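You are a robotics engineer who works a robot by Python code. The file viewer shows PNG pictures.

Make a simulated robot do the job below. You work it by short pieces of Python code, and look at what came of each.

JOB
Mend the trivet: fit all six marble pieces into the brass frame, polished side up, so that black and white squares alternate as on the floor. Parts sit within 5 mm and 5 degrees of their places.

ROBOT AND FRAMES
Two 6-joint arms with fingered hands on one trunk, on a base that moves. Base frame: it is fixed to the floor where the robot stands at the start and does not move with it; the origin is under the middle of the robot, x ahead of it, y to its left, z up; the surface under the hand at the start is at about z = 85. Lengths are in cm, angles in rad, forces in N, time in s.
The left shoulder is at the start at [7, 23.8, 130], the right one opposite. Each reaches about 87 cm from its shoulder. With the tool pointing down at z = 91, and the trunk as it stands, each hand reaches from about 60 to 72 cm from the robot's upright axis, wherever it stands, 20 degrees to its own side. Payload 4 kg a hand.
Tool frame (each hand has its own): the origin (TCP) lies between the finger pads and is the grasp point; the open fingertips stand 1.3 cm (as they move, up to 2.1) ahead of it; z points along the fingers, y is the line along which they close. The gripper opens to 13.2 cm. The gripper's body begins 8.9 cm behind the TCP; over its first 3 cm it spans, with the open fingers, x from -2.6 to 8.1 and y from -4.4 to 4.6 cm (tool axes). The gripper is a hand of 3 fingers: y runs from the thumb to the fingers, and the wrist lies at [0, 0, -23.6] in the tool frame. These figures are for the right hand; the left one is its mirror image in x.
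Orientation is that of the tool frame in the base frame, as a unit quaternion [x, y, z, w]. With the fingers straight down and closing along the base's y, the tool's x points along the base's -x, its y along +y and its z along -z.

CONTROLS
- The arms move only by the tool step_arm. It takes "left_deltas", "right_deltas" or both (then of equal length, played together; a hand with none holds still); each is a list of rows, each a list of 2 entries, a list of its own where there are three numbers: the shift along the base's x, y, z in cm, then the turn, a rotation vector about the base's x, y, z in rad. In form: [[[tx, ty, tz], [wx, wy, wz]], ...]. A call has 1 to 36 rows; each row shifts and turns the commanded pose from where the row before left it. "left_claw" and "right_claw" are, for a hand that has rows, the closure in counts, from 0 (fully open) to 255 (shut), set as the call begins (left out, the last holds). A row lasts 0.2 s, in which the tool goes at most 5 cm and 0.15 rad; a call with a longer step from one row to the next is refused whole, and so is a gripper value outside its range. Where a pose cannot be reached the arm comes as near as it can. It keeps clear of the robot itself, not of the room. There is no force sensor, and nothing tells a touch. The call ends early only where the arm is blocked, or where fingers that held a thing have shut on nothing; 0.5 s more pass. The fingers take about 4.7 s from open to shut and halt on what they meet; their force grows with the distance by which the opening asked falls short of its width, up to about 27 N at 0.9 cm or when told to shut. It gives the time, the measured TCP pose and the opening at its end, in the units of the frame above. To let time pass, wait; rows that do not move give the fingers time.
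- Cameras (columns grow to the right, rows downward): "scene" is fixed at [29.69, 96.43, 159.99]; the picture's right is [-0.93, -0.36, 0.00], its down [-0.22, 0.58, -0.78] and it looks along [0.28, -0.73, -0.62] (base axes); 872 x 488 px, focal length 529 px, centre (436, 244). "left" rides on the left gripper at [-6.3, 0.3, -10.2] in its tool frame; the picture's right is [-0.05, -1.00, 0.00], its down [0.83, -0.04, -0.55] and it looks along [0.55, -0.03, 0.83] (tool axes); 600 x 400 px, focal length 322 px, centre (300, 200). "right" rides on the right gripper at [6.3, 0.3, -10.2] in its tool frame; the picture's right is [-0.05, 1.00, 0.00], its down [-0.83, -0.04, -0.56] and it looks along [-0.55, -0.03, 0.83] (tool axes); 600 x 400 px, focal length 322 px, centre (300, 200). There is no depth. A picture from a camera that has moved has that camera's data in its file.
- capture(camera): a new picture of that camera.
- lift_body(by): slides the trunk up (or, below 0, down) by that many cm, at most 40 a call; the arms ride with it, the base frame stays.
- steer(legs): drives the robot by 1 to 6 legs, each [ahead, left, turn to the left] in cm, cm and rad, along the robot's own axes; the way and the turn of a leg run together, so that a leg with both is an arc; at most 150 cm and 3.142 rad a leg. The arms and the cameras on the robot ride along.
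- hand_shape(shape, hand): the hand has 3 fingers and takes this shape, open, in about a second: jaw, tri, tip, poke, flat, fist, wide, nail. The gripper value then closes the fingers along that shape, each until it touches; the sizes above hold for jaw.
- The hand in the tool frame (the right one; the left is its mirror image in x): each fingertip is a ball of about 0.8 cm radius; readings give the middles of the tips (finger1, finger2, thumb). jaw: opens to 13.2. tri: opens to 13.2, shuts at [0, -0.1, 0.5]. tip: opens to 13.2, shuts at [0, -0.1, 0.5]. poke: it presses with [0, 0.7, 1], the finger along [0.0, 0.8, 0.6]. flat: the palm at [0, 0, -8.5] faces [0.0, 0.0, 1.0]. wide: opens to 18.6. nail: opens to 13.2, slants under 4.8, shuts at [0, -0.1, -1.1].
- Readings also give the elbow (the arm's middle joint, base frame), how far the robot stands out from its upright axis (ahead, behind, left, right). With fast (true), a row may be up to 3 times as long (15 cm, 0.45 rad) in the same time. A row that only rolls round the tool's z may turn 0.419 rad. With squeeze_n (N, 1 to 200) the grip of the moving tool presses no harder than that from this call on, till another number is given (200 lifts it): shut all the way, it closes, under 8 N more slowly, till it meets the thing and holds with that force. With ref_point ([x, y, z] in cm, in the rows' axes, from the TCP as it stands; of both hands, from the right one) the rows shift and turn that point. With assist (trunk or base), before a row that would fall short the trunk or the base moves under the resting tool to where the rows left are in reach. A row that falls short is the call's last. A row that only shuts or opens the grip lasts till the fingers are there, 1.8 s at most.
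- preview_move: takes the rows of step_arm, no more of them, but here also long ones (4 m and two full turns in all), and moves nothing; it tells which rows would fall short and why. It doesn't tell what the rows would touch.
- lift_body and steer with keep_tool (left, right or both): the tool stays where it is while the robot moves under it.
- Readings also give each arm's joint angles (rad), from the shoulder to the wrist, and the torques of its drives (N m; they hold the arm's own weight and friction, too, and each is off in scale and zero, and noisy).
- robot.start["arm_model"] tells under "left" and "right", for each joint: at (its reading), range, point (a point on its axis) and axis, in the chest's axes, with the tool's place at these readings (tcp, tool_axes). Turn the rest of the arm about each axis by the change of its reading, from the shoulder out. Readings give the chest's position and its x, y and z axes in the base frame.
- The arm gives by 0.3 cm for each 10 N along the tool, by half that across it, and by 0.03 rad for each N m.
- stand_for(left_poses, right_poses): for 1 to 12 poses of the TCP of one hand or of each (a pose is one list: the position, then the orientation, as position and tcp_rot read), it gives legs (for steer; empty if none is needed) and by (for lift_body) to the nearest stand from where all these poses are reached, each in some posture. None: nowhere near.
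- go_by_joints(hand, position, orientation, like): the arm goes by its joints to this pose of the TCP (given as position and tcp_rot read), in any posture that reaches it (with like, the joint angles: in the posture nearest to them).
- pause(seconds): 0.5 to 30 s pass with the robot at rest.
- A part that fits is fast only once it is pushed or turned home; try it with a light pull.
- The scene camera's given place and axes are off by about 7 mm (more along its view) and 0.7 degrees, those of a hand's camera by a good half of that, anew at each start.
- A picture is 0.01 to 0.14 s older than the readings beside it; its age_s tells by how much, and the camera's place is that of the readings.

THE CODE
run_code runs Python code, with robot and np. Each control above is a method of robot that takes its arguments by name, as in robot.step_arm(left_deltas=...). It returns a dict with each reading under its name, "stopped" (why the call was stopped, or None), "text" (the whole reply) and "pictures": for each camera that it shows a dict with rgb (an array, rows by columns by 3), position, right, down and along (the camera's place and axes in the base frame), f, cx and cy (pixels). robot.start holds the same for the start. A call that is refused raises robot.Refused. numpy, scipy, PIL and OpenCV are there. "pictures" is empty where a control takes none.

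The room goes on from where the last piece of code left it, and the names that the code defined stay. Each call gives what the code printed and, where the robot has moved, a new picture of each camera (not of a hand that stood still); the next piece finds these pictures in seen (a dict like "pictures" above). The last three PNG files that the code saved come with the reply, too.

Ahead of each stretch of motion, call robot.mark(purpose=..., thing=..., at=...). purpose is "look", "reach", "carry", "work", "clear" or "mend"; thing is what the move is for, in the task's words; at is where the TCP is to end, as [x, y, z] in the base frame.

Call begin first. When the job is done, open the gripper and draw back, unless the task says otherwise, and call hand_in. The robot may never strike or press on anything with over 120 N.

Request:
begin()

```text
The code runs in /workdir/runs/start0.
t: 0.0
left_position: [21.53, 31.23, 126.51]
left_tcp_rot: [0.001, 1.0, 0.0, -0.001]
left_finger_gap: 13.17
left_shape: jaw
left_fingertips: [[-1.23, 7.39, 0.51], [1.19, 7.45, 0.59], [-0.04, -7.49, 0.44]]
left_joint angles: [0.775, 2.115, 0.0, 2.496, -0.665, 1.698, -0.812]
left_joint torques: [0.35, 6.11, 0.03, -4.64, -0.13, 0.1, -0.08]
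left_elbow: [-2.47, 51.23, 143.93]
right_position: [62.21, 1.77, 126.57]
right_tcp_rot: [0.0, 1.0, 0.0, -0.001]
right_finger_gap: 13.18
right_shape: jaw
right_fingertips: [[1.19, 7.39, 0.51], [-1.18, 7.41, 0.58], [0.07, -7.42, 0.42]]
right_joint angles: [1.895, -0.41, 0.0, 0.056, 0.136, -1.922, -1.131]
right_joint torques: [17.18, 1.11, -0.14, 6.95, 0.05, -0.23, -0.01]
right_elbow: [33.91, -11.09, 142.42]
trunk travel left (down, up): [-74.5, 19.5]
robot x, y, heading: [-0.15, -0.18, -0.003]
stands out: [67.0, 23.5, 59.5, 30.8]
chest position: [0.34, 0.21, 129.89]
chest axes: [[1.0, 0.0, -0.002], [0.0, 1.0, -0.0014], [0.002, 0.0014, 1.0]]
at 0 s; pictures: scene, right, left
```

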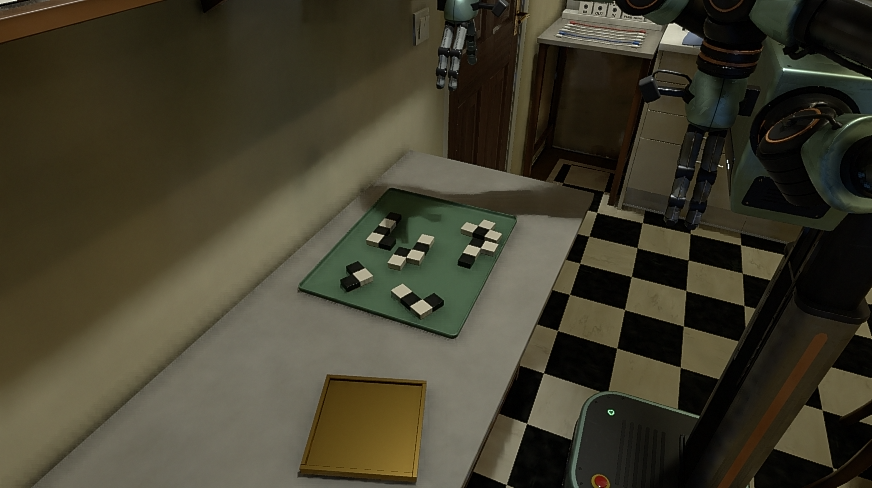

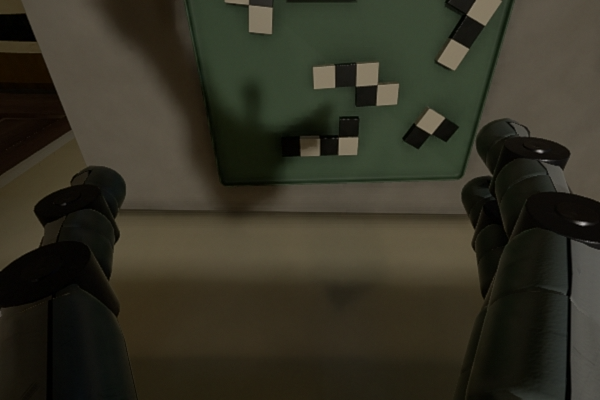

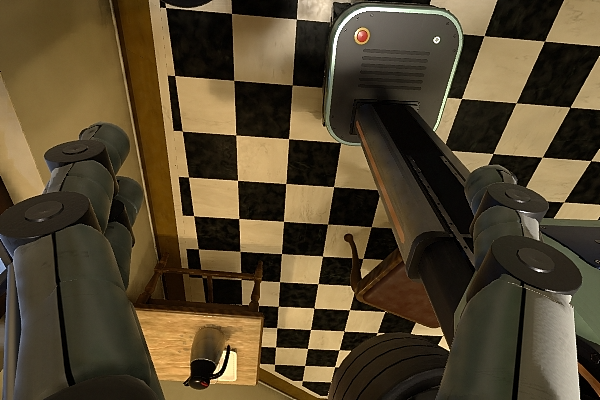

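```python
from PIL import Image
import cv2
S=robot.start
print(S.keys())
for k,p in S['pictures'].items():
    print(k,{a:(b if a!='rgb' else b.shape) for a,b in p.items()})
print(S['arm_model'])
def crop(p,box,s,name,gain=1.0):
    im=p['rgb'] if isinstance(p,dict) else p
    x0,y0,x1,y1=box
    c=im[y0:y1,x0:x1].astype(np.float32)*gain
    c=cv2.resize(c,None,fx=s,fy=s,interpolation=cv2.INTER_CUBIC)
    Image.fromarray(np.clip(c,0,255).astype(np.uint8)).save(name)
sc=S['pictures']['scene']
crop(sc,(290,175,530,345),5,'a.png',1.3)
crop(sc,(280,360,450,488),6,'b.png',1.3)
crop(S['pictures']['right'],(180,0,530,220),3.5,'c.png',2)
```

```text
dict_keys(['stopped', 'text', 't', 'left_position', 'left_tcp_rot', 'left_finger_gap', 'left_shape', 'left_fingertips', 'left_joint angles', 'left_joint torques', 'left_elbow', 'right_position', 'right_tcp_rot', 'right_finger_gap', 'right_shape', 'right_fingertips', 'right_joint angles', 'right_joint torques', 'right_elbow', 'trunk travel left (down, up)', 'robot x, y, heading', 'stands out', 'chest position', 'chest axes', 'pictures', 'arm_model'])
scene {'position': array([ 29.69,  96.43, 159.99]), 'right': array([-0.9321, -0.3623,  0.    ]), 'down': array([-0.2245,  0.5776, -0.7849]), 'along': array([ 0.2843, -0.7316, -0.6197]), 'f': 528.6, 'cx': 436.0, 'cy': 244.0, 'age_s': 0.054, 'rgb': (488, 872, 3)}
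right {'position': array([ 55.67,   2.26, 136.72]), 'right': array([0.0535, 0.9985, 0.0014]), 'down': array([ 0.8313, -0.0453,  0.554 ]), 'along': array([ 0.5533, -0.0285, -0.8325]), 'f': 321.9, 'cx': 300.0, 'cy': 200.0, 'age_s': 0.04, 'rgb': (400, 600, 3)}
left {'position': array([ 27.93,  31.72, 136.67]), 'right': array([ 5.260e-02, -9.986e-01, -5.000e-04]), 'down': array([-0.8294, -0.044 ,  0.5569]), 'along': array([-0.5561, -0.0289, -0.8306]), 'f': 321.9, 'cx': 300.0, 'cy': 200.0, 'age_s': 0.034, 'rgb': (400, 600, 3)}
{'left': {'at': [0.77528, 2.11516, 0.0, 2.49512, -0.6648, 1.69733, -0.8121], 'range': [[-1.15192, 2.96706], [-0.40143, 2.56563], [0.0, 0.0], [0.03491, 2.51327], [-2.86234, 2.86234], [-2.00713, 2.00713], [-3.00197, 3.00197]], 'point': [[6.73, 16.6, 0.08], [6.73, 23.58, 0.09], [3.24, 31.8, 3.65], [-2.78, 50.98, 14.06], [5.53, 45.62, 17.69], [20.96, 30.97, 20.41], [20.98, 30.98, 14.91]], 'axis': [[0.0, -1.0, -0.0014], [0.7127, -0.001, 0.7014], [0.0, 0.0, 0.0], [0.6, 0.5188, -0.609], [-0.7193, 0.683, -0.1269], [0.6882, 0.7255, 0.0038], [-0.003, -0.0023, 1.0]], 'slides': [False, False, False, False, False, False, False], 'tcp': [21.03, 31.03, -3.23], 'tool_axes': [[-1.0, 0.0004, -0.003], [0.0004, 1.0, 0.0023], [0.003, 0.0023, -1.0]]}, 'right': {'at': [1.8956, -0.4098, 0.0, 0.05533, 0.13683, -1.92143, -1.13062], 'range': [[-1.15192, 2.96706], [-0.40143, 2.56563], [0.0, 0.0], [0.03491, 2.51327], [-2.86234, 2.86234], [-2.00713, 2.00713], [-3.00197, 3.00197]], 'point': [[6.73, -16.97, 0.03], [6.73, -23.95, 0.02], [15.09, -20.13, 2.86], [33.62, -11.2, 12.32], [43.3, -7.12, 13.04], [61.52, 1.4, 20.48], [61.54, 1.41, 14.98]], 'axis': [[0.0, -1.0, -0.0014], [0.3211, 0.0014, -0.947], [0.0, 0.0, 0.0], [0.3773, -0.9174, 0.1266], [0.8496, 0.3973, 0.347], [0.424, -0.9057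, -0.0013], [0.0028, 0.0028, -1.0]], 'slides': [False, False, False, False, False, False, False], 'tcp': [61.59, 1.46, -3.15], 'tool_axes': [[-1.0, 0.0023, -0.0028], [0.0023, 1.0, 0.0028], [0.0028, 0.0028, -1.0]]}}
at 0 s; pictures: a.png, b.png, c.png
```

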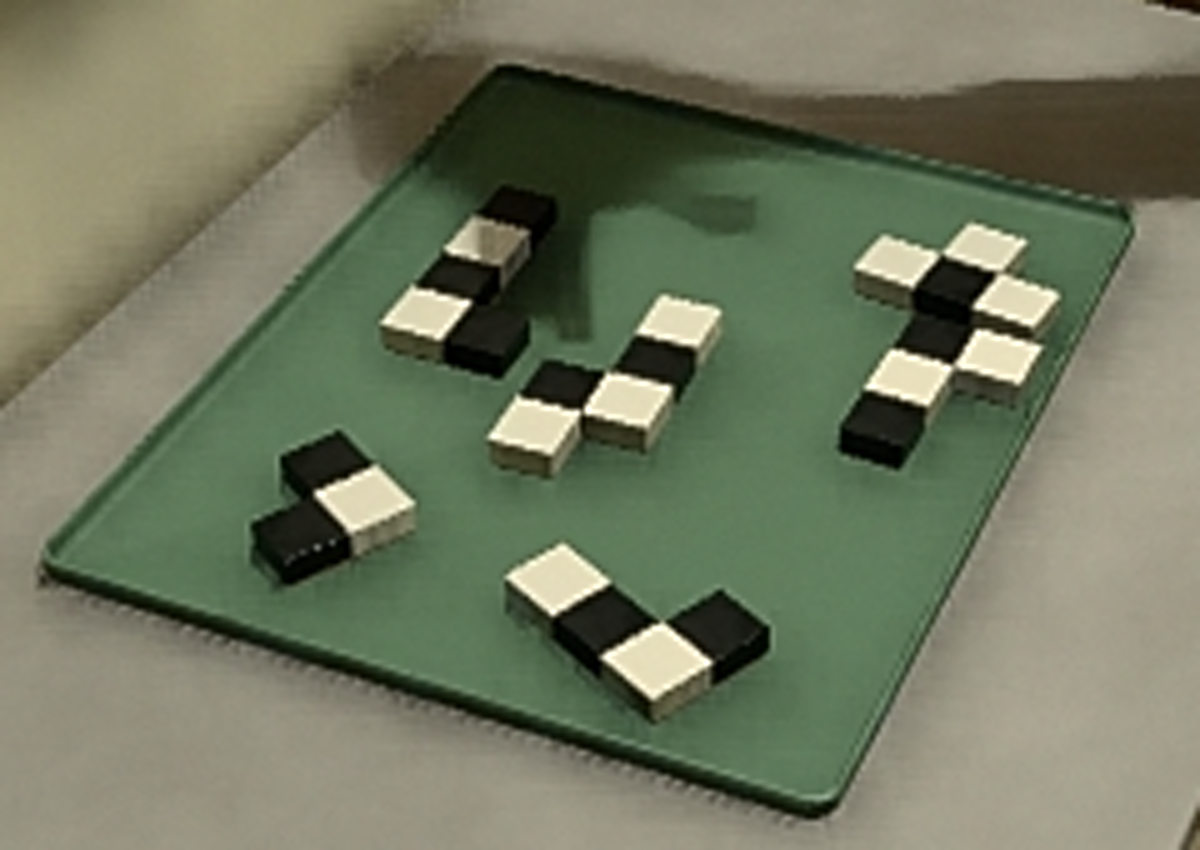

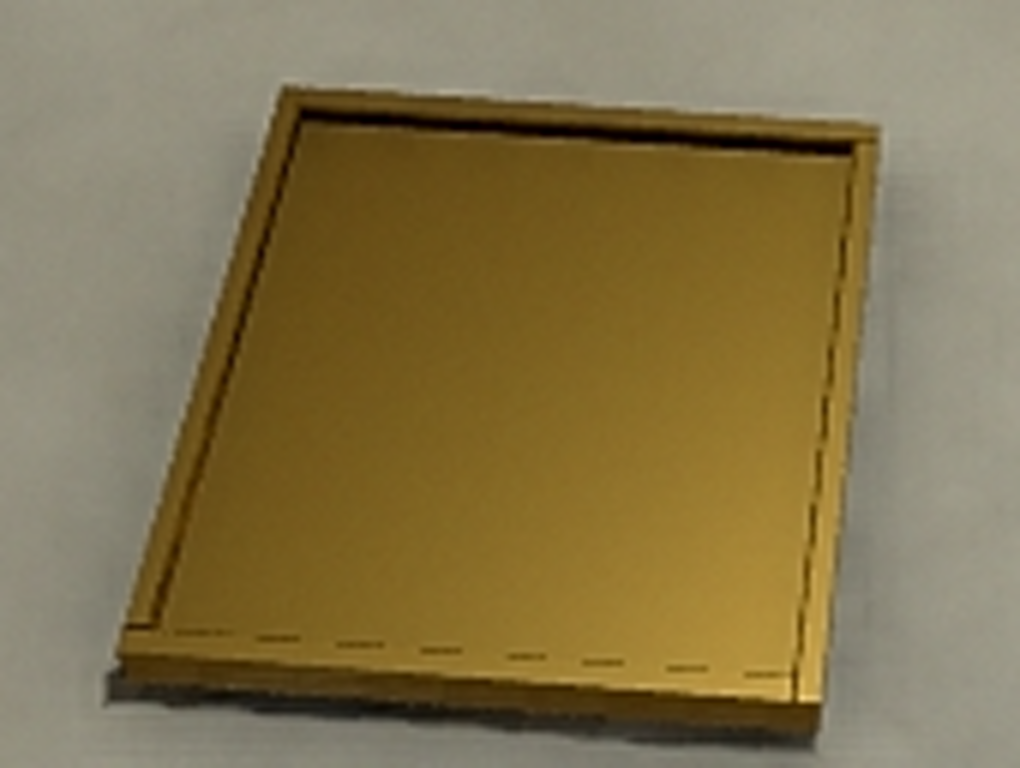

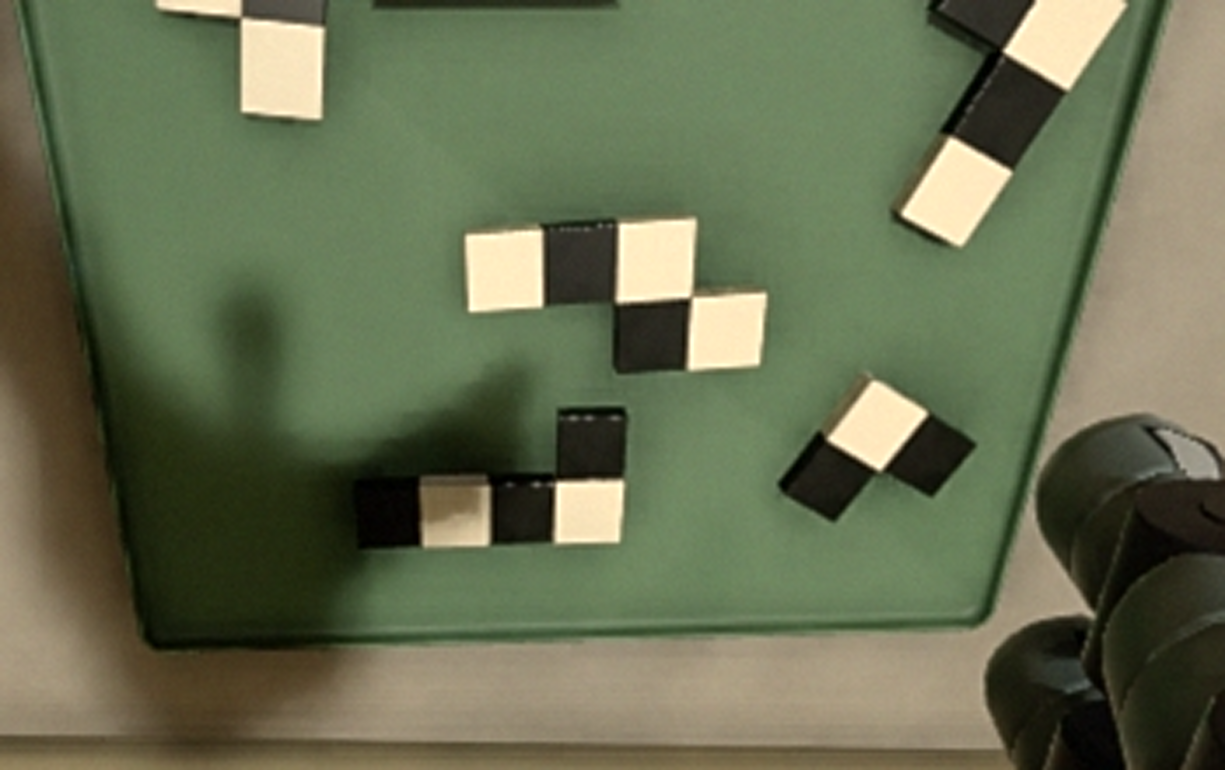

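```python
def proj(p,X):
    X=np.asarray(X,float)
    d=X-p['position']
    z=d@p['along']
    return np.stack([p['cx']+p['f']*(d@p['right'])/z, p['cy']+p['f']*(d@p['down'])/z],-1)
def ray(p,uv):
    uv=np.asarray(uv,float)
    return p['along']+((uv[...,0:1]-p['cx'])/p['f'])*p['right']+((uv[...,1:2]-p['cy'])/p['f'])*p['down']
def back(p,uv,z):
    r=ray(p,uv)
    t=(z-p['position'][2])/r[...,2:3]
    return p['position']+t*r
def tri(ps,uvs):
    A=np.zeros((3,3));b=np.zeros(3)
    for p,uv in zip(ps,uvs):
        r=ray(p,uv);r/=np.linalg.norm(r)
        M=np.eye(3)-np.outer(r,r);A+=M;b+=M@p['position']
    X=np.linalg.solve(A,b)
    return X,[np.round(proj(p,X)-uv,1) for p,uv in zip(ps,uvs)]
def top(p,xr,yr,z,s=25,gain=1.0,name=None,grid=5):
    # picture: up=+x, left=+y
    xs=np.arange(xr[1],xr[0],-1/s);ys=np.arange(yr[1],yr[0],-1/s)
    X,Y=np.meshgrid(xs,ys,indexing='ij')
    uv=proj(p,np.stack([X,Y,np.full_like(X,z)],-1)).astype(np.float32)-0.5
    im=cv2.remap(p['rgb'],uv[...,0],uv[...,1],cv2.INTER_CUBIC)
    im=np.clip(im.astype(float)*gain,0,255).astype(np.uint8).copy()
    if grid:
        for x in np.arange(np.ceil(xr[0]/grid)*grid,xr[1],grid):
            r=int((xr[1]-x)*s);cv2.line(im,(0,r),(12,r),(255,0,0),1);cv2.putText(im,'%g'%x,(14,r+4),0,0.45,(255,60,60),1)
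            for y in np.arange(np.ceil(yr[0]/grid)*grid,yr[1],grid):
                c=int((yr[1]-y)*s);cv2.drawMarker(im,(c,r),(255,0,0),cv2.MARKER_CROSS,6,1)
        for y in np.arange(np.ceil(yr[0]/grid)*grid,yr[1],grid):
            c=int((yr[1]-y)*s);cv2.putText(im,'%g'%y,(c-8,14),0,0.45,(255,60,60),1)
    if name: Image.fromarray(im).save(name)
    return im
rc=S['pictures']['right']
top(sc,(40,85),(-20,30),86.5,22,1.3,'a.png')
top(rc,(40,85),(-20,30),86.5,22,2,'b.png')
top(sc,(35,70),(25,60),86,25,1.3,'c.png')
def A(u,v): return np.array([290+u/5,175+v/5])
def C(u,v): return np.array([180+u/3.5,v/3.5])
for a,c in [((663,294),(469,312)),((721,305),(465,234)),((487,437),(762,366)),((552,449),(767,292)),((380,319),(622,544)),((562,541),(963,247)),((504,579),(898,213))]:
    print(tri([sc,rc],[A(*a),C(*c)]))
```

```text
(array([69.38103651,  3.79260503, 83.66818057]), [array([-1. , -0.3]), array([-0.4, -1.6])])
(array([66.19274825,  3.75542574, 83.77769957]), [array([-0.1, -0. ]), array([-0.1, -0.2])])
(array([72.27744807, 17.26841484, 84.52485071]), [array([-1.3, -0.5]), array([-0.3, -1.9])])
(array([69.05569011, 17.11844524, 84.62568141]), [array([-0.7, -0.3]), array([-0.2, -1.1])])
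(array([80.86369859, 11.17483687, 84.47074782]), [array([-1.8, -1. ]), array([-0.4, -2.8])])
(array([66.20749816, 24.29476453, 86.66952457]), [array([-4.9, -1.8]), array([-0.6, -7.7])])
(array([67.45686165, 23.49140907, 82.55130649]), [array([3.8, 1.2]), array([0.7, 5.5])])
at 0 s; pictures: a.png, b.png, c.png
```

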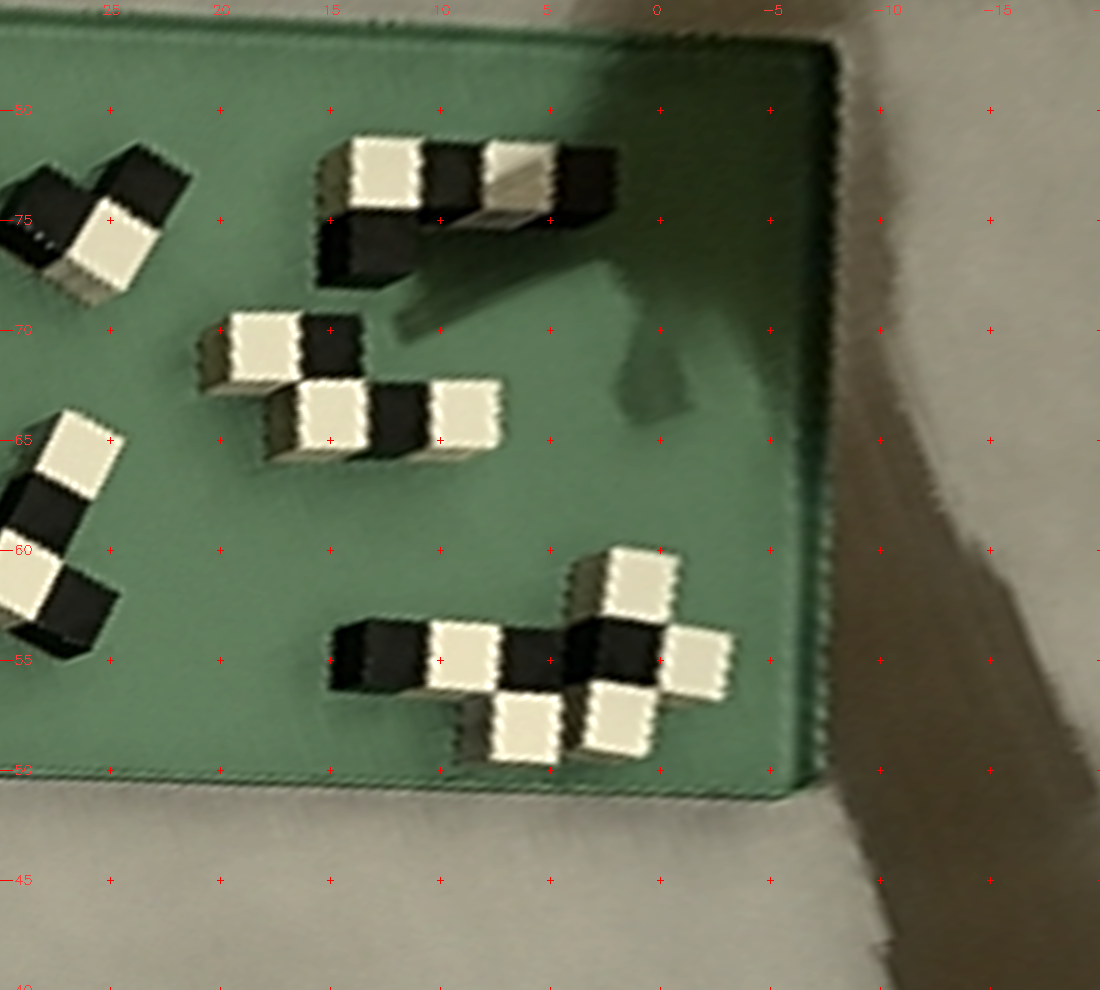

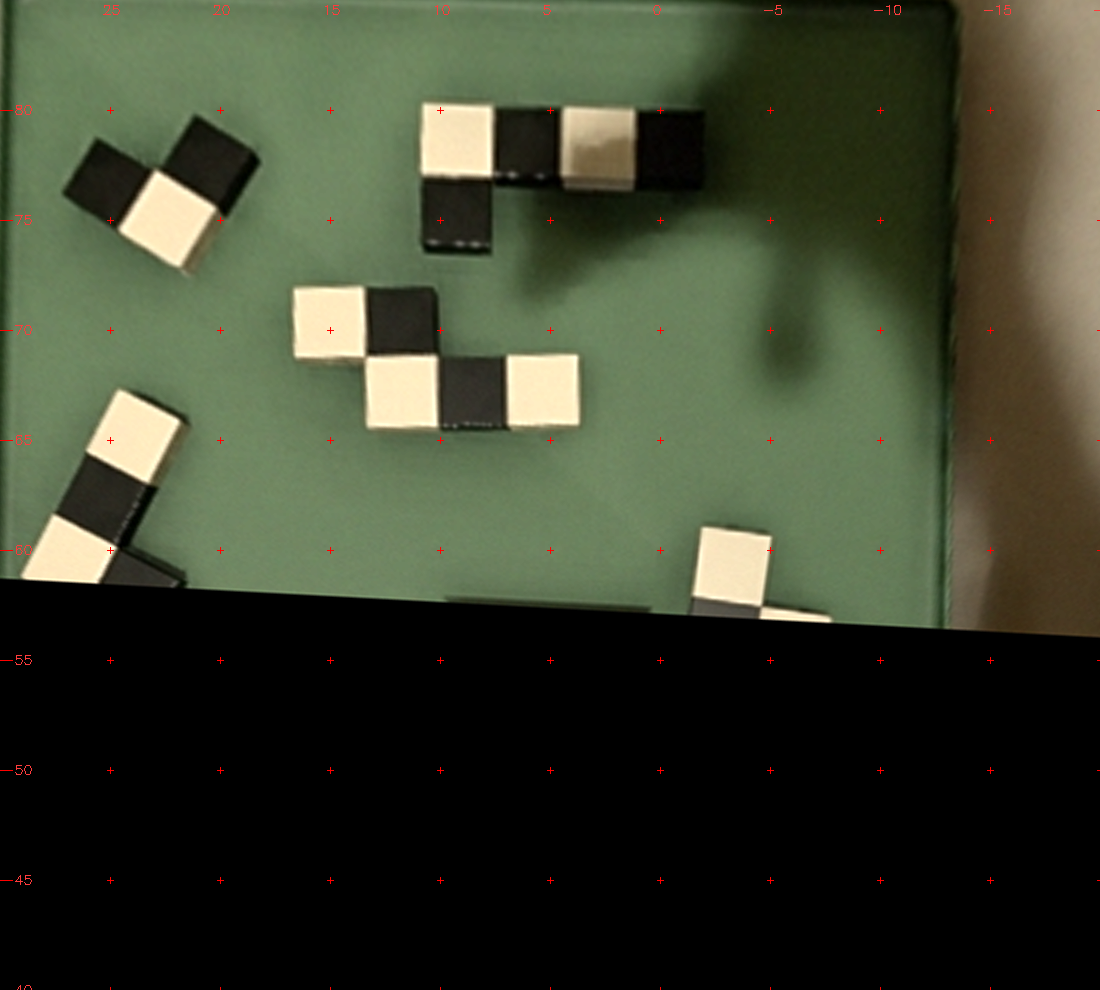

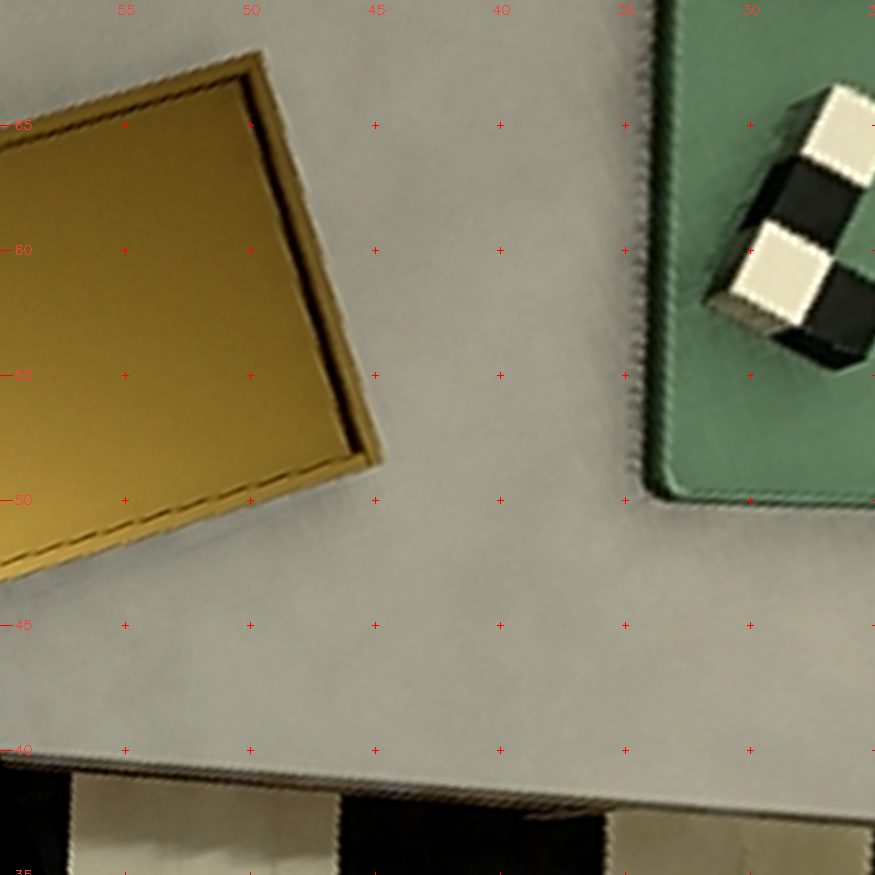

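```python
# cells (i along +x, j along +y) in each piece's own frame, colour 1=white
P={'L5':{(0,0):1,(0,-1):0,(0,-2):1,(0,-3):0,(-1,0):0},
   'N5':{(0,0):1,(0,-1):0,(0,-2):1,(1,0):0,(1,1):1},
   'V3':{(0,0):1,(1,0):0,(0,1):0},
   'La':{(0,0):1,(1,0):0,(2,0):1,(0,-1):0},
   'Lb':{(0,0):0,(0,1):1,(0,2):0,(-1,0):1},
   'T4':{(0,0):0,(1,0):1,(-1,0):1,(0,-1):1}}
def rotc(c,k):
    i,j=c
    for _ in range(k%4): i,j=-j,i
    return i,j
def solve(flips):
    pl={}
    for n,c in P.items():
        L=[]
        for fl in ([0,1] if flips and n not in('V3','T4') else [0]):
          for k in range(4):
            for a in range(5):
                for b in range(5):
                    cs={}
                    for q,col in c.items():
                        q=(q[0],-q[1]) if fl else q
                        r=rotc(q,k);cs[(r[0]+a,r[1]+b)]=col
                    if all(0<=i<5 and 0<=j<5 and col==((i+j+1)%2) for (i,j),col in cs.items()):
                        L.append((k,a,b,fl,frozenset(cs)))
        pl[n]=L
    sols=[];names=list(P)
    def rec(i,used,cur):
        if i==6: sols.append(dict(cur));return
        for q in pl[names[i]]:
            if not(q[4]&used): rec(i+1,used|q[4],cur+[(names[i],q)])
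    rec(0,frozenset(),[])
    return sols
def show(s):
    for i in range(4,-1,-1):
        print(' '.join([n for n in s if (i,j) in s[n][4]][0] for j in range(4,-1,-1)))
    print({n:s[n][:4] for n in s});print()
sols=solve(False);print(len(sols),len(solve(True)))
for s in sols: show(s)
crop(sc,(410,0,520,100),9,'a.png',1.6)
crop(sc,(630,60,760,240),5.5,'b.png',2)
```

```text
4 72
L5 L5 L5 L5 N5
L5 T4 Lb Lb N5
T4 T4 Lb N5 N5
V3 T4 Lb N5 La
V3 V3 La La La
{'L5': (0, 4, 4, 0), 'N5': (1, 2, 0, 0), 'V3': (3, 0, 4, 0), 'La': (1, 0, 0, 0), 'Lb': (1, 3, 2, 0), 'T4': (2, 2, 3, 0)}

N5 N5 N5 La La
L5 Lb N5 N5 La
L5 Lb Lb Lb La
L5 T4 T4 T4 V3
L5 L5 T4 V3 V3
{'L5': (1, 0, 4, 0), 'N5': (2, 4, 2, 0), 'V3': (0, 0, 0, 0), 'La': (2, 4, 0, 0), 'Lb': (2, 2, 3, 0), 'T4': (3, 1, 2, 0)}

La La La V3 V3
La N5 Lb T4 V3
N5 N5 Lb T4 T4
N5 Lb Lb T4 L5
N5 L5 L5 L5 L5
{'L5': (2, 0, 0, 0), 'N5': (3, 2, 4, 0), 'V3': (1, 4, 0, 0), 'La': (3, 4, 4, 0), 'Lb': (3, 1, 2, 0), 'T4': (0, 2, 1, 0)}

V3 V3 T4 L5 L5
V3 T4 T4 T4 L5
La Lb Lb Lb L5
La N5 N5 Lb L5
La La N5 N5 N5
{'L5': (3, 4, 0, 0), 'N5': (0, 0, 2, 0), 'V3': (2, 4, 4, 0), 'La': (0, 0, 4, 0), 'Lb': (0, 2, 1, 0), 'T4': (1, 3, 2, 0)}
at 0 s; pictures: a.png, b.png
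```

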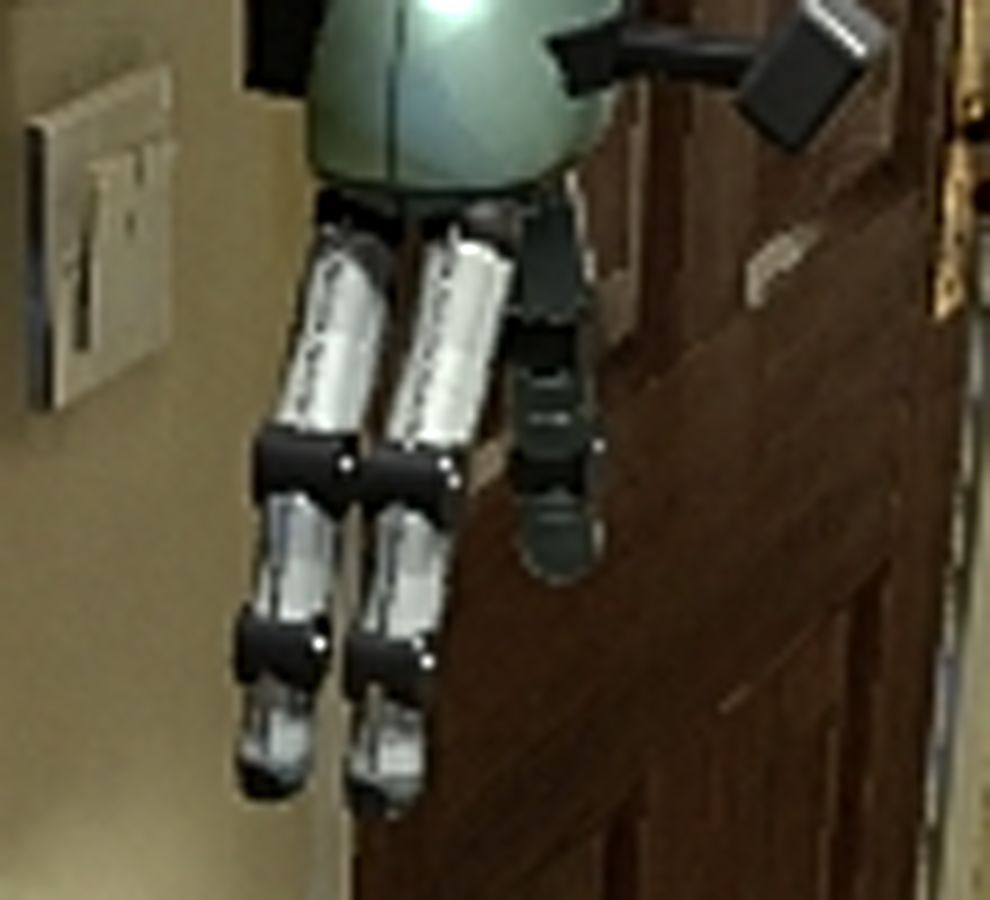

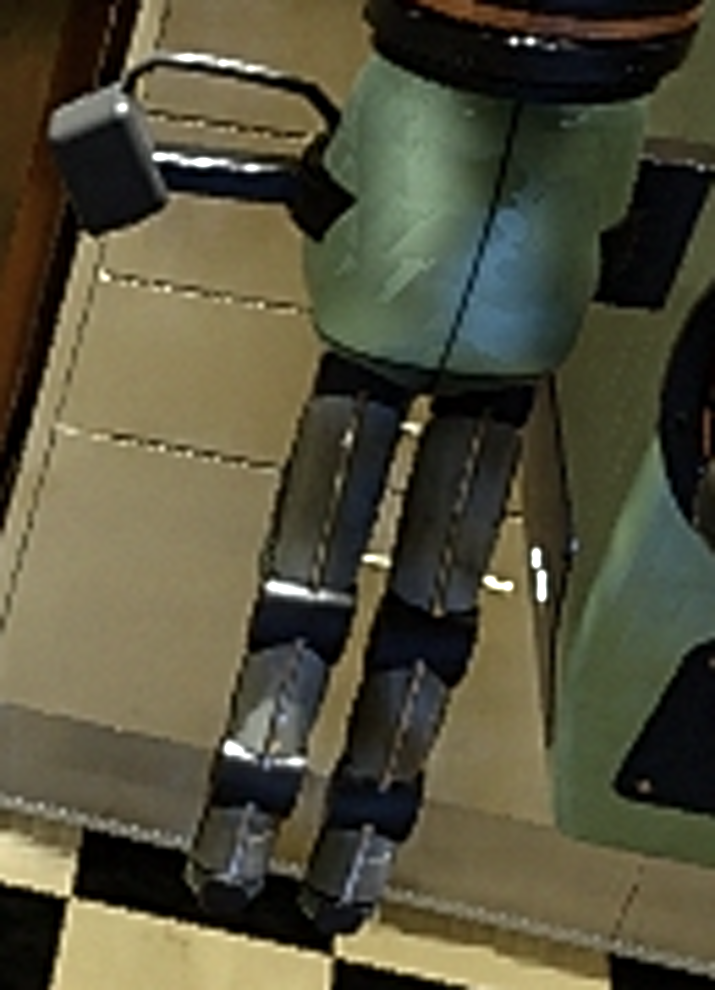

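```python
from scipy.spatial.transform import Rotation as Rot
from scipy.optimize import least_squares
AM=S['arm_model']
def rv(a,t):
    a=np.asarray(a,float);n=np.linalg.norm(a)
    if n<1e-6: return np.eye(3)
    a=a/n;K=np.array([[0,-a[2],a[1]],[a[2],0,-a[0]],[-a[1],a[0],0]])
    return np.eye(3)+np.sin(t)*K+(1-np.cos(t))*K@K
def fk(h,q,full=False):
    m=AM[h];R=np.eye(3);t=np.zeros(3);pts=[]
    for i in range(7):
        p=np.array(m['point'][i]);pts.append(R@p+t)
        Ri=rv(m['axis'][i],q[i]-m['at'][i])
        t=t+R@(p-Ri@p);R=R@Ri
    out=(R@np.array(m['tcp'])+t,R@np.array(m['tool_axes']).T)
    return out+(pts,) if full else out
for h in('left','right'):
    print(h,np.round(fk(h,np.zeros(7),True)[2],2),np.round(fk(h,np.zeros(7))[1],2))
top(sc,(-30,100),(-40,90),0,7,1.5,'a.png',10)
top(sc,(20,100),(-40,90),83.5,8,1.5,'b.png',10)
top(S['pictures']['left'],(-60,60),(-60,90),15,7,1.3,'c.png',10)
```

```text
left [[  6.73  16.6    0.08]
 [  6.73  23.58   0.09]
 [  6.75  23.59  -9.52]
 [  9.79  23.63 -31.96]
 [  6.82  23.65 -42.06]
 [  6.87  23.68 -63.51]
 [  6.87  23.69 -69.01]] [[ 0.  1.  0.]
 [ 1. -0.  0.]
 [ 0.  0. -1.]]
right [[ 6.730e+00 -1.697e+01  3.000e-02]
 [ 6.730e+00 -2.395e+01  2.000e-02]
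 [ 6.750e+00 -2.395e+01 -9.600e+00]
 [ 9.790e+00 -2.391e+01 -3.203e+01]
 [ 6.820e+00 -2.390e+01 -4.214e+01]
 [ 6.860e+00 -2.387e+01 -6.358e+01]
 [ 6.870e+00 -2.387e+01 -6.908e+01]] [[-0.  1.  0.]
 [ 1.  0.  0.]
 [ 0.  0. -1.]]
at 0 s; pictures: a.png, b.png, c.png
```

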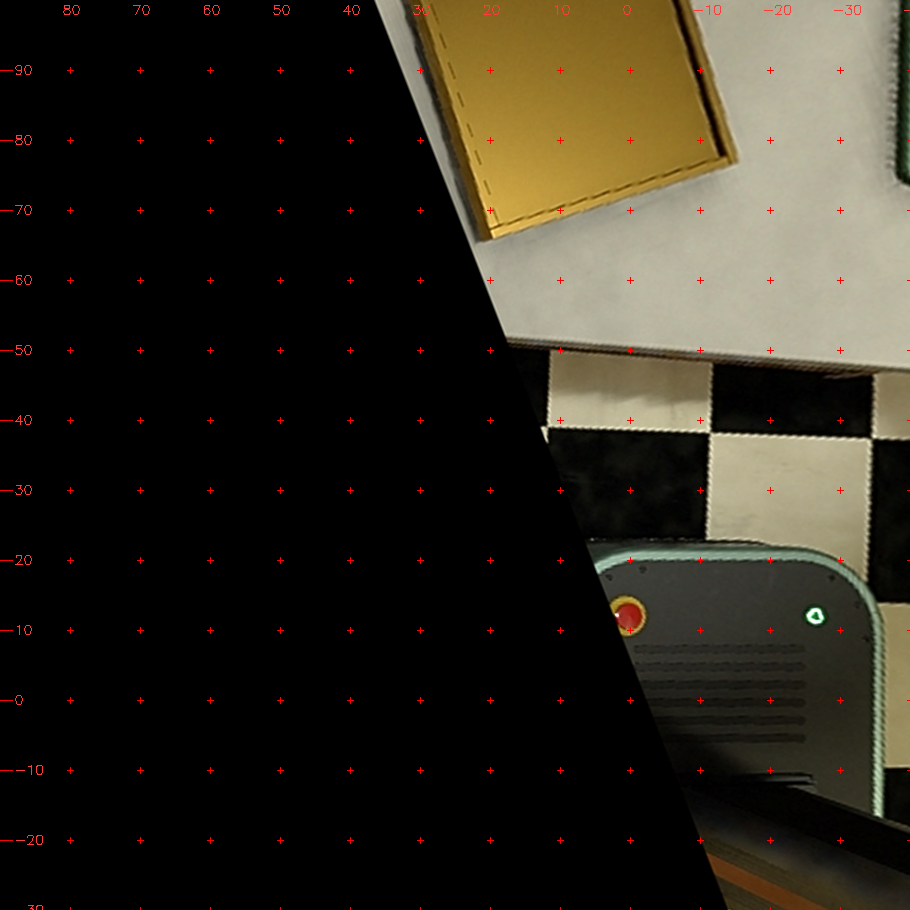

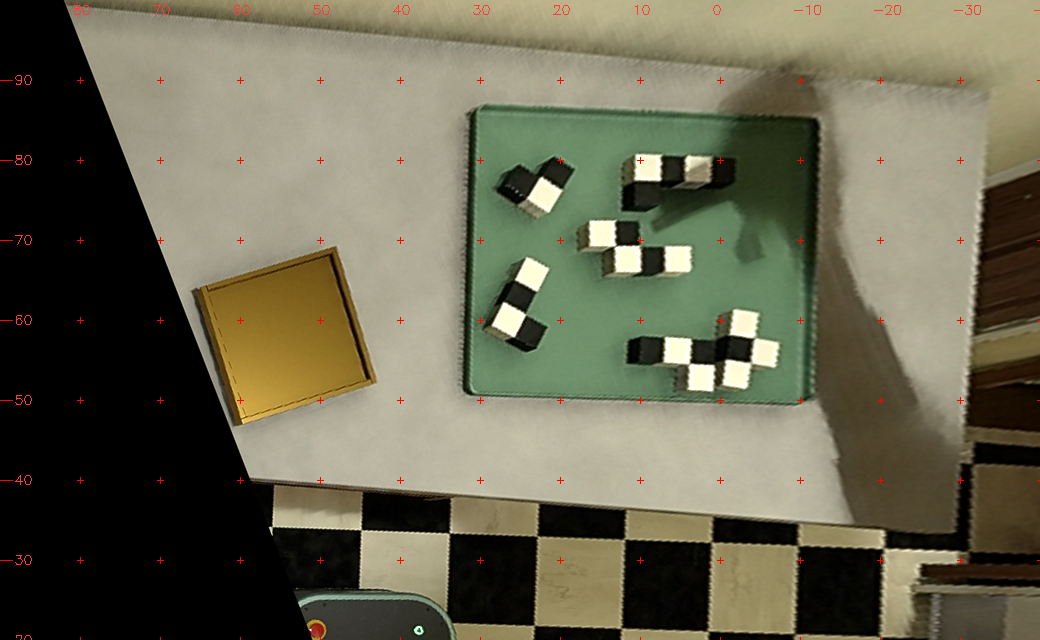

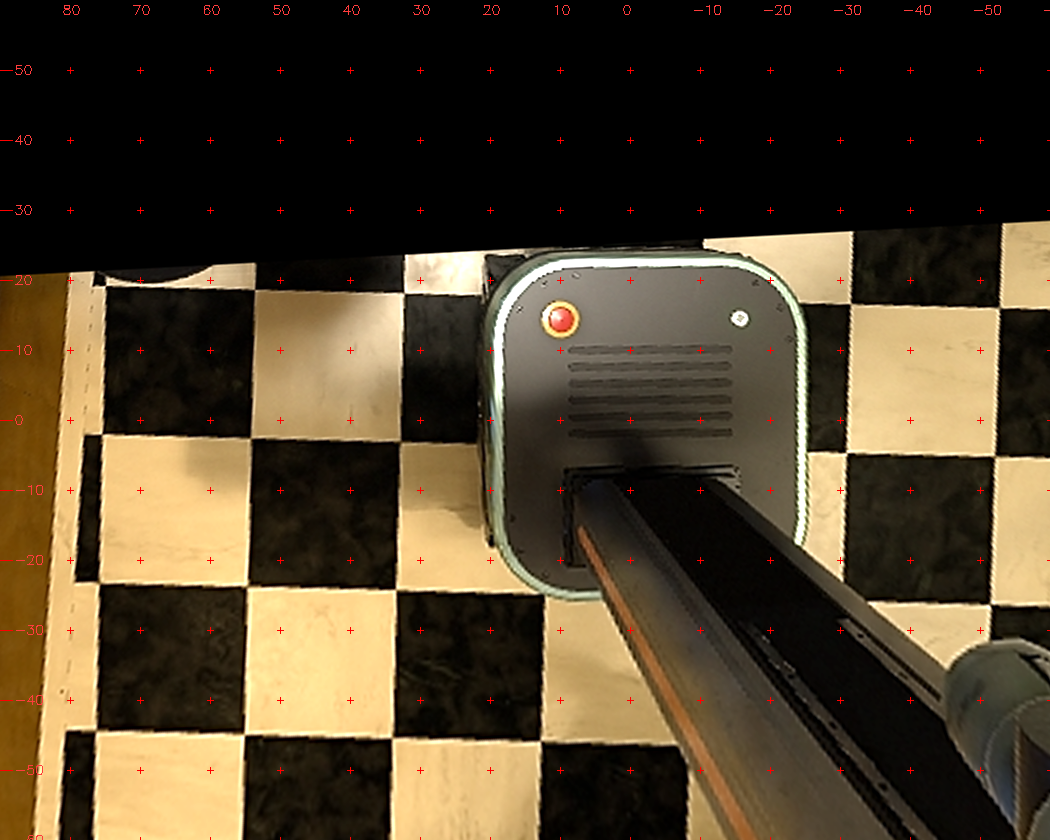

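```python
def Rz(a): return rv([0,0,1],a)
R0=np.diag([-1.,1,-1])
def Rtool(yaw): return Rz(yaw)@R0
def quat(yaw): return Rot.from_matrix(Rtool(yaw)).as_quat().tolist()
# zero-pose axes of left arm
m=AM['left'];R=np.eye(3);AX=[]
for i in range(7):
    AX.append(R@np.array(m['axis'][i]));R=R@rv(m['axis'][i],-m['at'][i])
print(np.round(AX,2))
RNG=np.array(m['range'])
SH=np.array([6.73,23.58,0.09]);U=np.array([3.06,0,-32.05]);F=np.array([-2.92,0,-31.55])
q4s=np.linspace(0.2,2.513,400)
Ws=np.array([U+rv(np.round(AX[3]),q)@F for q in q4s]);Ds=np.linalg.norm(Ws,axis=1)
T0=np.array([[0,1,0],[1,0,0],[0,0,-1.]])
def ikL(pos,yaw,st):
    bx,by,h,lift=st
    w=Rz(-h)@(np.array(pos)+[0,0,23.64]-np.array([bx+0.3,by+0.2,129.9+lift]))-SH
    d=np.linalg.norm(w)
    if d>Ds.max() or d<Ds.min(): return None
    q4=np.interp(-d,-Ds,q4s);v=U+rv(np.round(AX[3]),q4)@F
    s=w[1]/-v[2]
    if abs(s)>1: return None
    q2=np.arcsin(s);v2=rv(np.round(AX[1]),q2)@v
    q1=np.arctan2(w[2],w[0])-np.arctan2(v2[2],v2[0]);q1=(q1+np.pi)%(2*np.pi)-np.pi
    R=rv(np.round(AX[0]),q1)@rv(np.round(AX[1]),q2)@rv(np.round(AX[3]),q4)
    M=R.T@Rtool(yaw-h)@T0.T
    a5=np.round(AX[5]);seq='ZXZ' if abs(a5[0])>.5 else 'ZYZ'
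    e=Rot.from_matrix(M).as_euler(seq)
    sg=np.array([np.round(AX[4])[2],a5.sum(),np.round(AX[6])[2]])
    wr=lambda a:(a+np.pi)%(2*np.pi)-np.pi
    return [np.r_[q1,q2,0,q4,wr(x*sg)] for x in (e,np.array([e[0]+np.pi,-e[1],e[2]+np.pi]))]
pts=[(79,5),(69,11),(76,23),(61,25),(56,5),(56,-3),(65,58),(53,61),(52,51),(59,47),(58,53),(62,55)]
res=[]
for bx in range(6,24,3):
  for by in range(-15,10,4):
    for h in np.radians([-30,-20,-10,0]):
      for lift in (0,4,8):
        mg=9
        for p in pts:
          for z in (84,94):
            q=ikL([*p,z],0,(bx,by,h,lift))
            if q is None: mg=-9;break
            q=q[0]
            mg=min(mg,q[1]+0.4,1.3-q[1],q[3]-0.45,2.007-abs(q[5]),q[0]+1.15)
          if mg<0:break
        res.append((round(mg,2),bx,by,round(np.degrees(h)),lift))
res.sort(reverse=True);print(res[:30])
st=(res[0][1],res[0][2],np.radians(res[0][3]),res[0][4])
for p in pts: print(p,np.round(ikL([*p,85],0,st),2).tolist())
```

```text
[[ 0. -1. -0.]
 [ 1. -0.  0.]
 [ 0.  0.  0.]
 [-0. -1. -0.]
 [-0. -0.  1.]
 [-0. -1. -0.]
 [-0. -0.  1.]]
[(np.float64(-0.0), 21, 9, -10, 0), (np.float64(-0.0), 21, -3, -10, 8), (np.float64(-0.0), 21, -3, -30, 4), (np.float64(-0.0), 18, 5, -30, 4), (np.float64(-0.0), 18, 1, -30, 4), (np.float64(-0.0), 18, -3, 0, 4), (np.float64(-0.0), 18, -3, -10, 0), (np.float64(-0.0), 18, -11, 0, 8), (np.float64(-0.0), 15, 5, -10, 4), (np.float64(-0.0), 15, -7, -10, 8), (np.float64(-0.0), 15, -11, 0, 4), (np.float64(-0.0), 15, -15, 0, 4), (np.float64(-0.0), 15, -15, -20, 0), (np.float64(-0.0), 12, -11, -10, 4), (np.float64(-0.0), 12, -11, -30, 4), (np.float64(-0.0), 9, 5, -30, 4), (np.float64(-0.0), 9, 1, -20, 4), (np.float64(-0.01), 21, 5, -20, 8), (np.float64(-0.01), 21, -3, 0, 8), (np.float64(-0.01), 21, -7, -10, 8), (np.float64(-0.01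), 21, -7, -30, 0), (np.float64(-0.01), 21, -11, 0, 0), (np.float64(-0.01), 21, -11, -10, 8), (np.float64(-0.01), 21, -11, -20, 4), (np.float64(-0.01), 21, -15, 0, 8), (np.float64(-0.01), 21, -15, -20, 4), (np.float64(-0.01), 18, 9, -10, 4), (np.float64(-0.01), 18, 9, -30, 8), (np.float64(-0.01), 18, 1, 0, 4), (np.float64(-0.01), 18, -7, -20, 4)]
(79, 5) [[0.62, -0.36, 0.0, 1.06, -0.3, -1.7, 1.92], [0.62, -0.36, 0.0, 1.06, 2.85, 1.7, -1.22]]
(69, 11) [[0.21, -0.44, 0.0, 1.66, -0.45, -1.86, 1.7], [0.21, -0.44, 0.0, 1.66, 2.7, 1.86, -1.44]]
(76, 23) [[0.35, -0.01, 0.0, 1.55, -0.01, -1.91, 1.75], [0.35, -0.01, 0.0, 1.55, 3.13, 1.91, -1.4]]
(61, 25) [[-0.1, -0.06, 0.0, 2.11, -0.07, -2.01, 1.71], [-0.1, -0.06, 0.0, 2.11, 3.07, 2.01, -1.43]]
(56, 5) [[-0.35, -1.12, 0.0, 1.92, -1.04, -1.39, 1.43], [-0.35, -1.12, 0.0, 1.92, 2.11, 1.39, -1.71]]
(56, -3) [[-0.32, -1.21, 0.0, 1.68, -1.18, -1.29, 1.64], [-0.32, -1.21, 0.0, 1.68, 1.96, 1.29, -1.5]]
(65, 58) [[-0.52, 1.42, 0.0, 1.65, 1.38, -1.07, 1.84], [-0.52, 1.42, 0.0, 1.65, -1.76, 1.07, -1.31]]
Traceback (most recent call last):
  File "code5", line 50, in <module>
    for p in pts: print(p,np.round(ikL([*p,85],0,st),2).tolist())
                          ~~~~~~~~^^^^^^^^^^^^^^^^^^^^^
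TypeError: unsupported operand type(s) for *: 'NoneType' and 'float'
at 0 s; pictures: none, as the robot has not moved
```

```python
Ls=-Ws[:,2]
def margins(PT,bx,by,h,lift):
    w=(PT+[0,0,23.64]-np.array([bx+0.3,by+0.2,129.9+lift]))@Rz(h)-SH
    d=np.linalg.norm(w,axis=1)
    q4=np.interp(-d,-Ds,q4s);L=np.interp(q4,q4s,Ls);vx=np.interp(q4,q4s,Ws[:,0])
    s=np.clip(w[:,1]/L,-1,1);q2=np.arcsin(s)
    q1=np.arctan2(w[:,2],w[:,0])-np.arctan2(-L*np.cos(q2),vx)
    fz=np.sin(q1)*np.sin(q4)-np.cos(q1)*np.cos(q2)*np.cos(q4)
    q6=np.arccos(-fz)
    return np.stack([Ds.max()-d,w[:,1]+0.39*L,0.95*L-w[:,1],(2.007-q6)*30],1)
PT=np.array([[*p,z] for p in pts for z in(83.5,92)])
res=[]
for bx in range(6,30,2):
  for by in range(-25,12,2):
    for h in (-40,-30,-20,-10,0,10):
      for lift in (0,3,6,9,12,15):
        res.append((round(float(margins(PT,bx,by,np.radians(h),lift).min()),2),bx,by,h,lift))
res.sort(reverse=True);print(res[:20])
for b in range(10,30,2): print([r for r in res if r[1]==b][:4])
```

```text
[(-3.1, 14, -5, -10, 12), (-3.39, 28, -3, -40, 15), (-3.46, 16, -5, -10, 15), (-3.5, 12, -5, -10, 9), (-3.57, 14, -3, -10, 15), (-3.58, 12, -3, -10, 12), (-3.61, 18, -7, -10, 15), (-3.65, 20, -7, -10, 15), (-3.69, 16, -7, -10, 12), (-3.73, 12, 5, -20, 15), (-3.75, 12, 3, -20, 15), (-3.79, 10, -3, -10, 9), (-3.8, 10, -1, -20, 15), (-3.82, 12, -3, -20, 15), (-3.85, 22, -9, -10, 15), (-3.87, 28, -1, -40, 15), (-3.87, 20, -9, -10, 15), (-3.87, 6, -3, -10, 0), (-3.9, 12, 1, -20, 15), (-3.9, 10, -7, -10, 6)]
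[(-3.79, 10, -3, -10, 9), (-3.8, 10, -1, -20, 15), (-3.9, 10, -7, -10, 6), (-4.01, 10, -3, -10, 6)]
[(-3.5, 12, -5, -10, 9), (-3.58, 12, -3, -10, 12), (-3.73, 12, 5, -20, 15), (-3.75, 12, 3, -20, 15)]
[(-3.1, 14, -5, -10, 12), (-3.57, 14, -3, -10, 15), (-4.22, 14, 5, -20, 15), (-4.24, 14, -7, -10, 12)]
[(-3.46, 16, -5, -10, 15), (-3.69, 16, -7, -10, 12), (-4.17, 16, -5, -10, 12), (-4.38, 16, -9, -10, 12)]
[(-3.61, 18, -7, -10, 15), (-4.18, 18, -5, -10, 15), (-4.54, 18, -9, -10, 12), (-4.59, 18, -15, 0, 3)]
[(-3.65, 20, -7, -10, 15), (-3.87, 20, -9, -10, 15), (-4.65, 20, -15, 0, 6), (-4.92, 20, -17, 0, 3)]
[(-3.85, 22, -9, -10, 15), (-4.24, 22, -11, -10, 15), (-4.56, 22, -7, -10, 15), (-4.79, 22, -3, -40, 15)]
[(-4.22, 24, -11, -10, 15), (-4.43, 24, -3, -40, 15), (-4.59, 24, -9, -10, 15), (-4.68, 24, -5, -40, 15)]
[(-3.94, 26, -3, -40, 15), (-4.27, 26, -5, -40, 15), (-4.33, 26, -13, -10, 15), (-4.38, 26, -17, 0, 9)]
[(-3.39, 28, -3, -40, 15), (-3.87, 28, -1, -40, 15), (-4.17, 28, -5, -40, 15), (-4.28, 28, 1, -40, 15)]
at 0 s; pictures: none, as the robot has not moved
```

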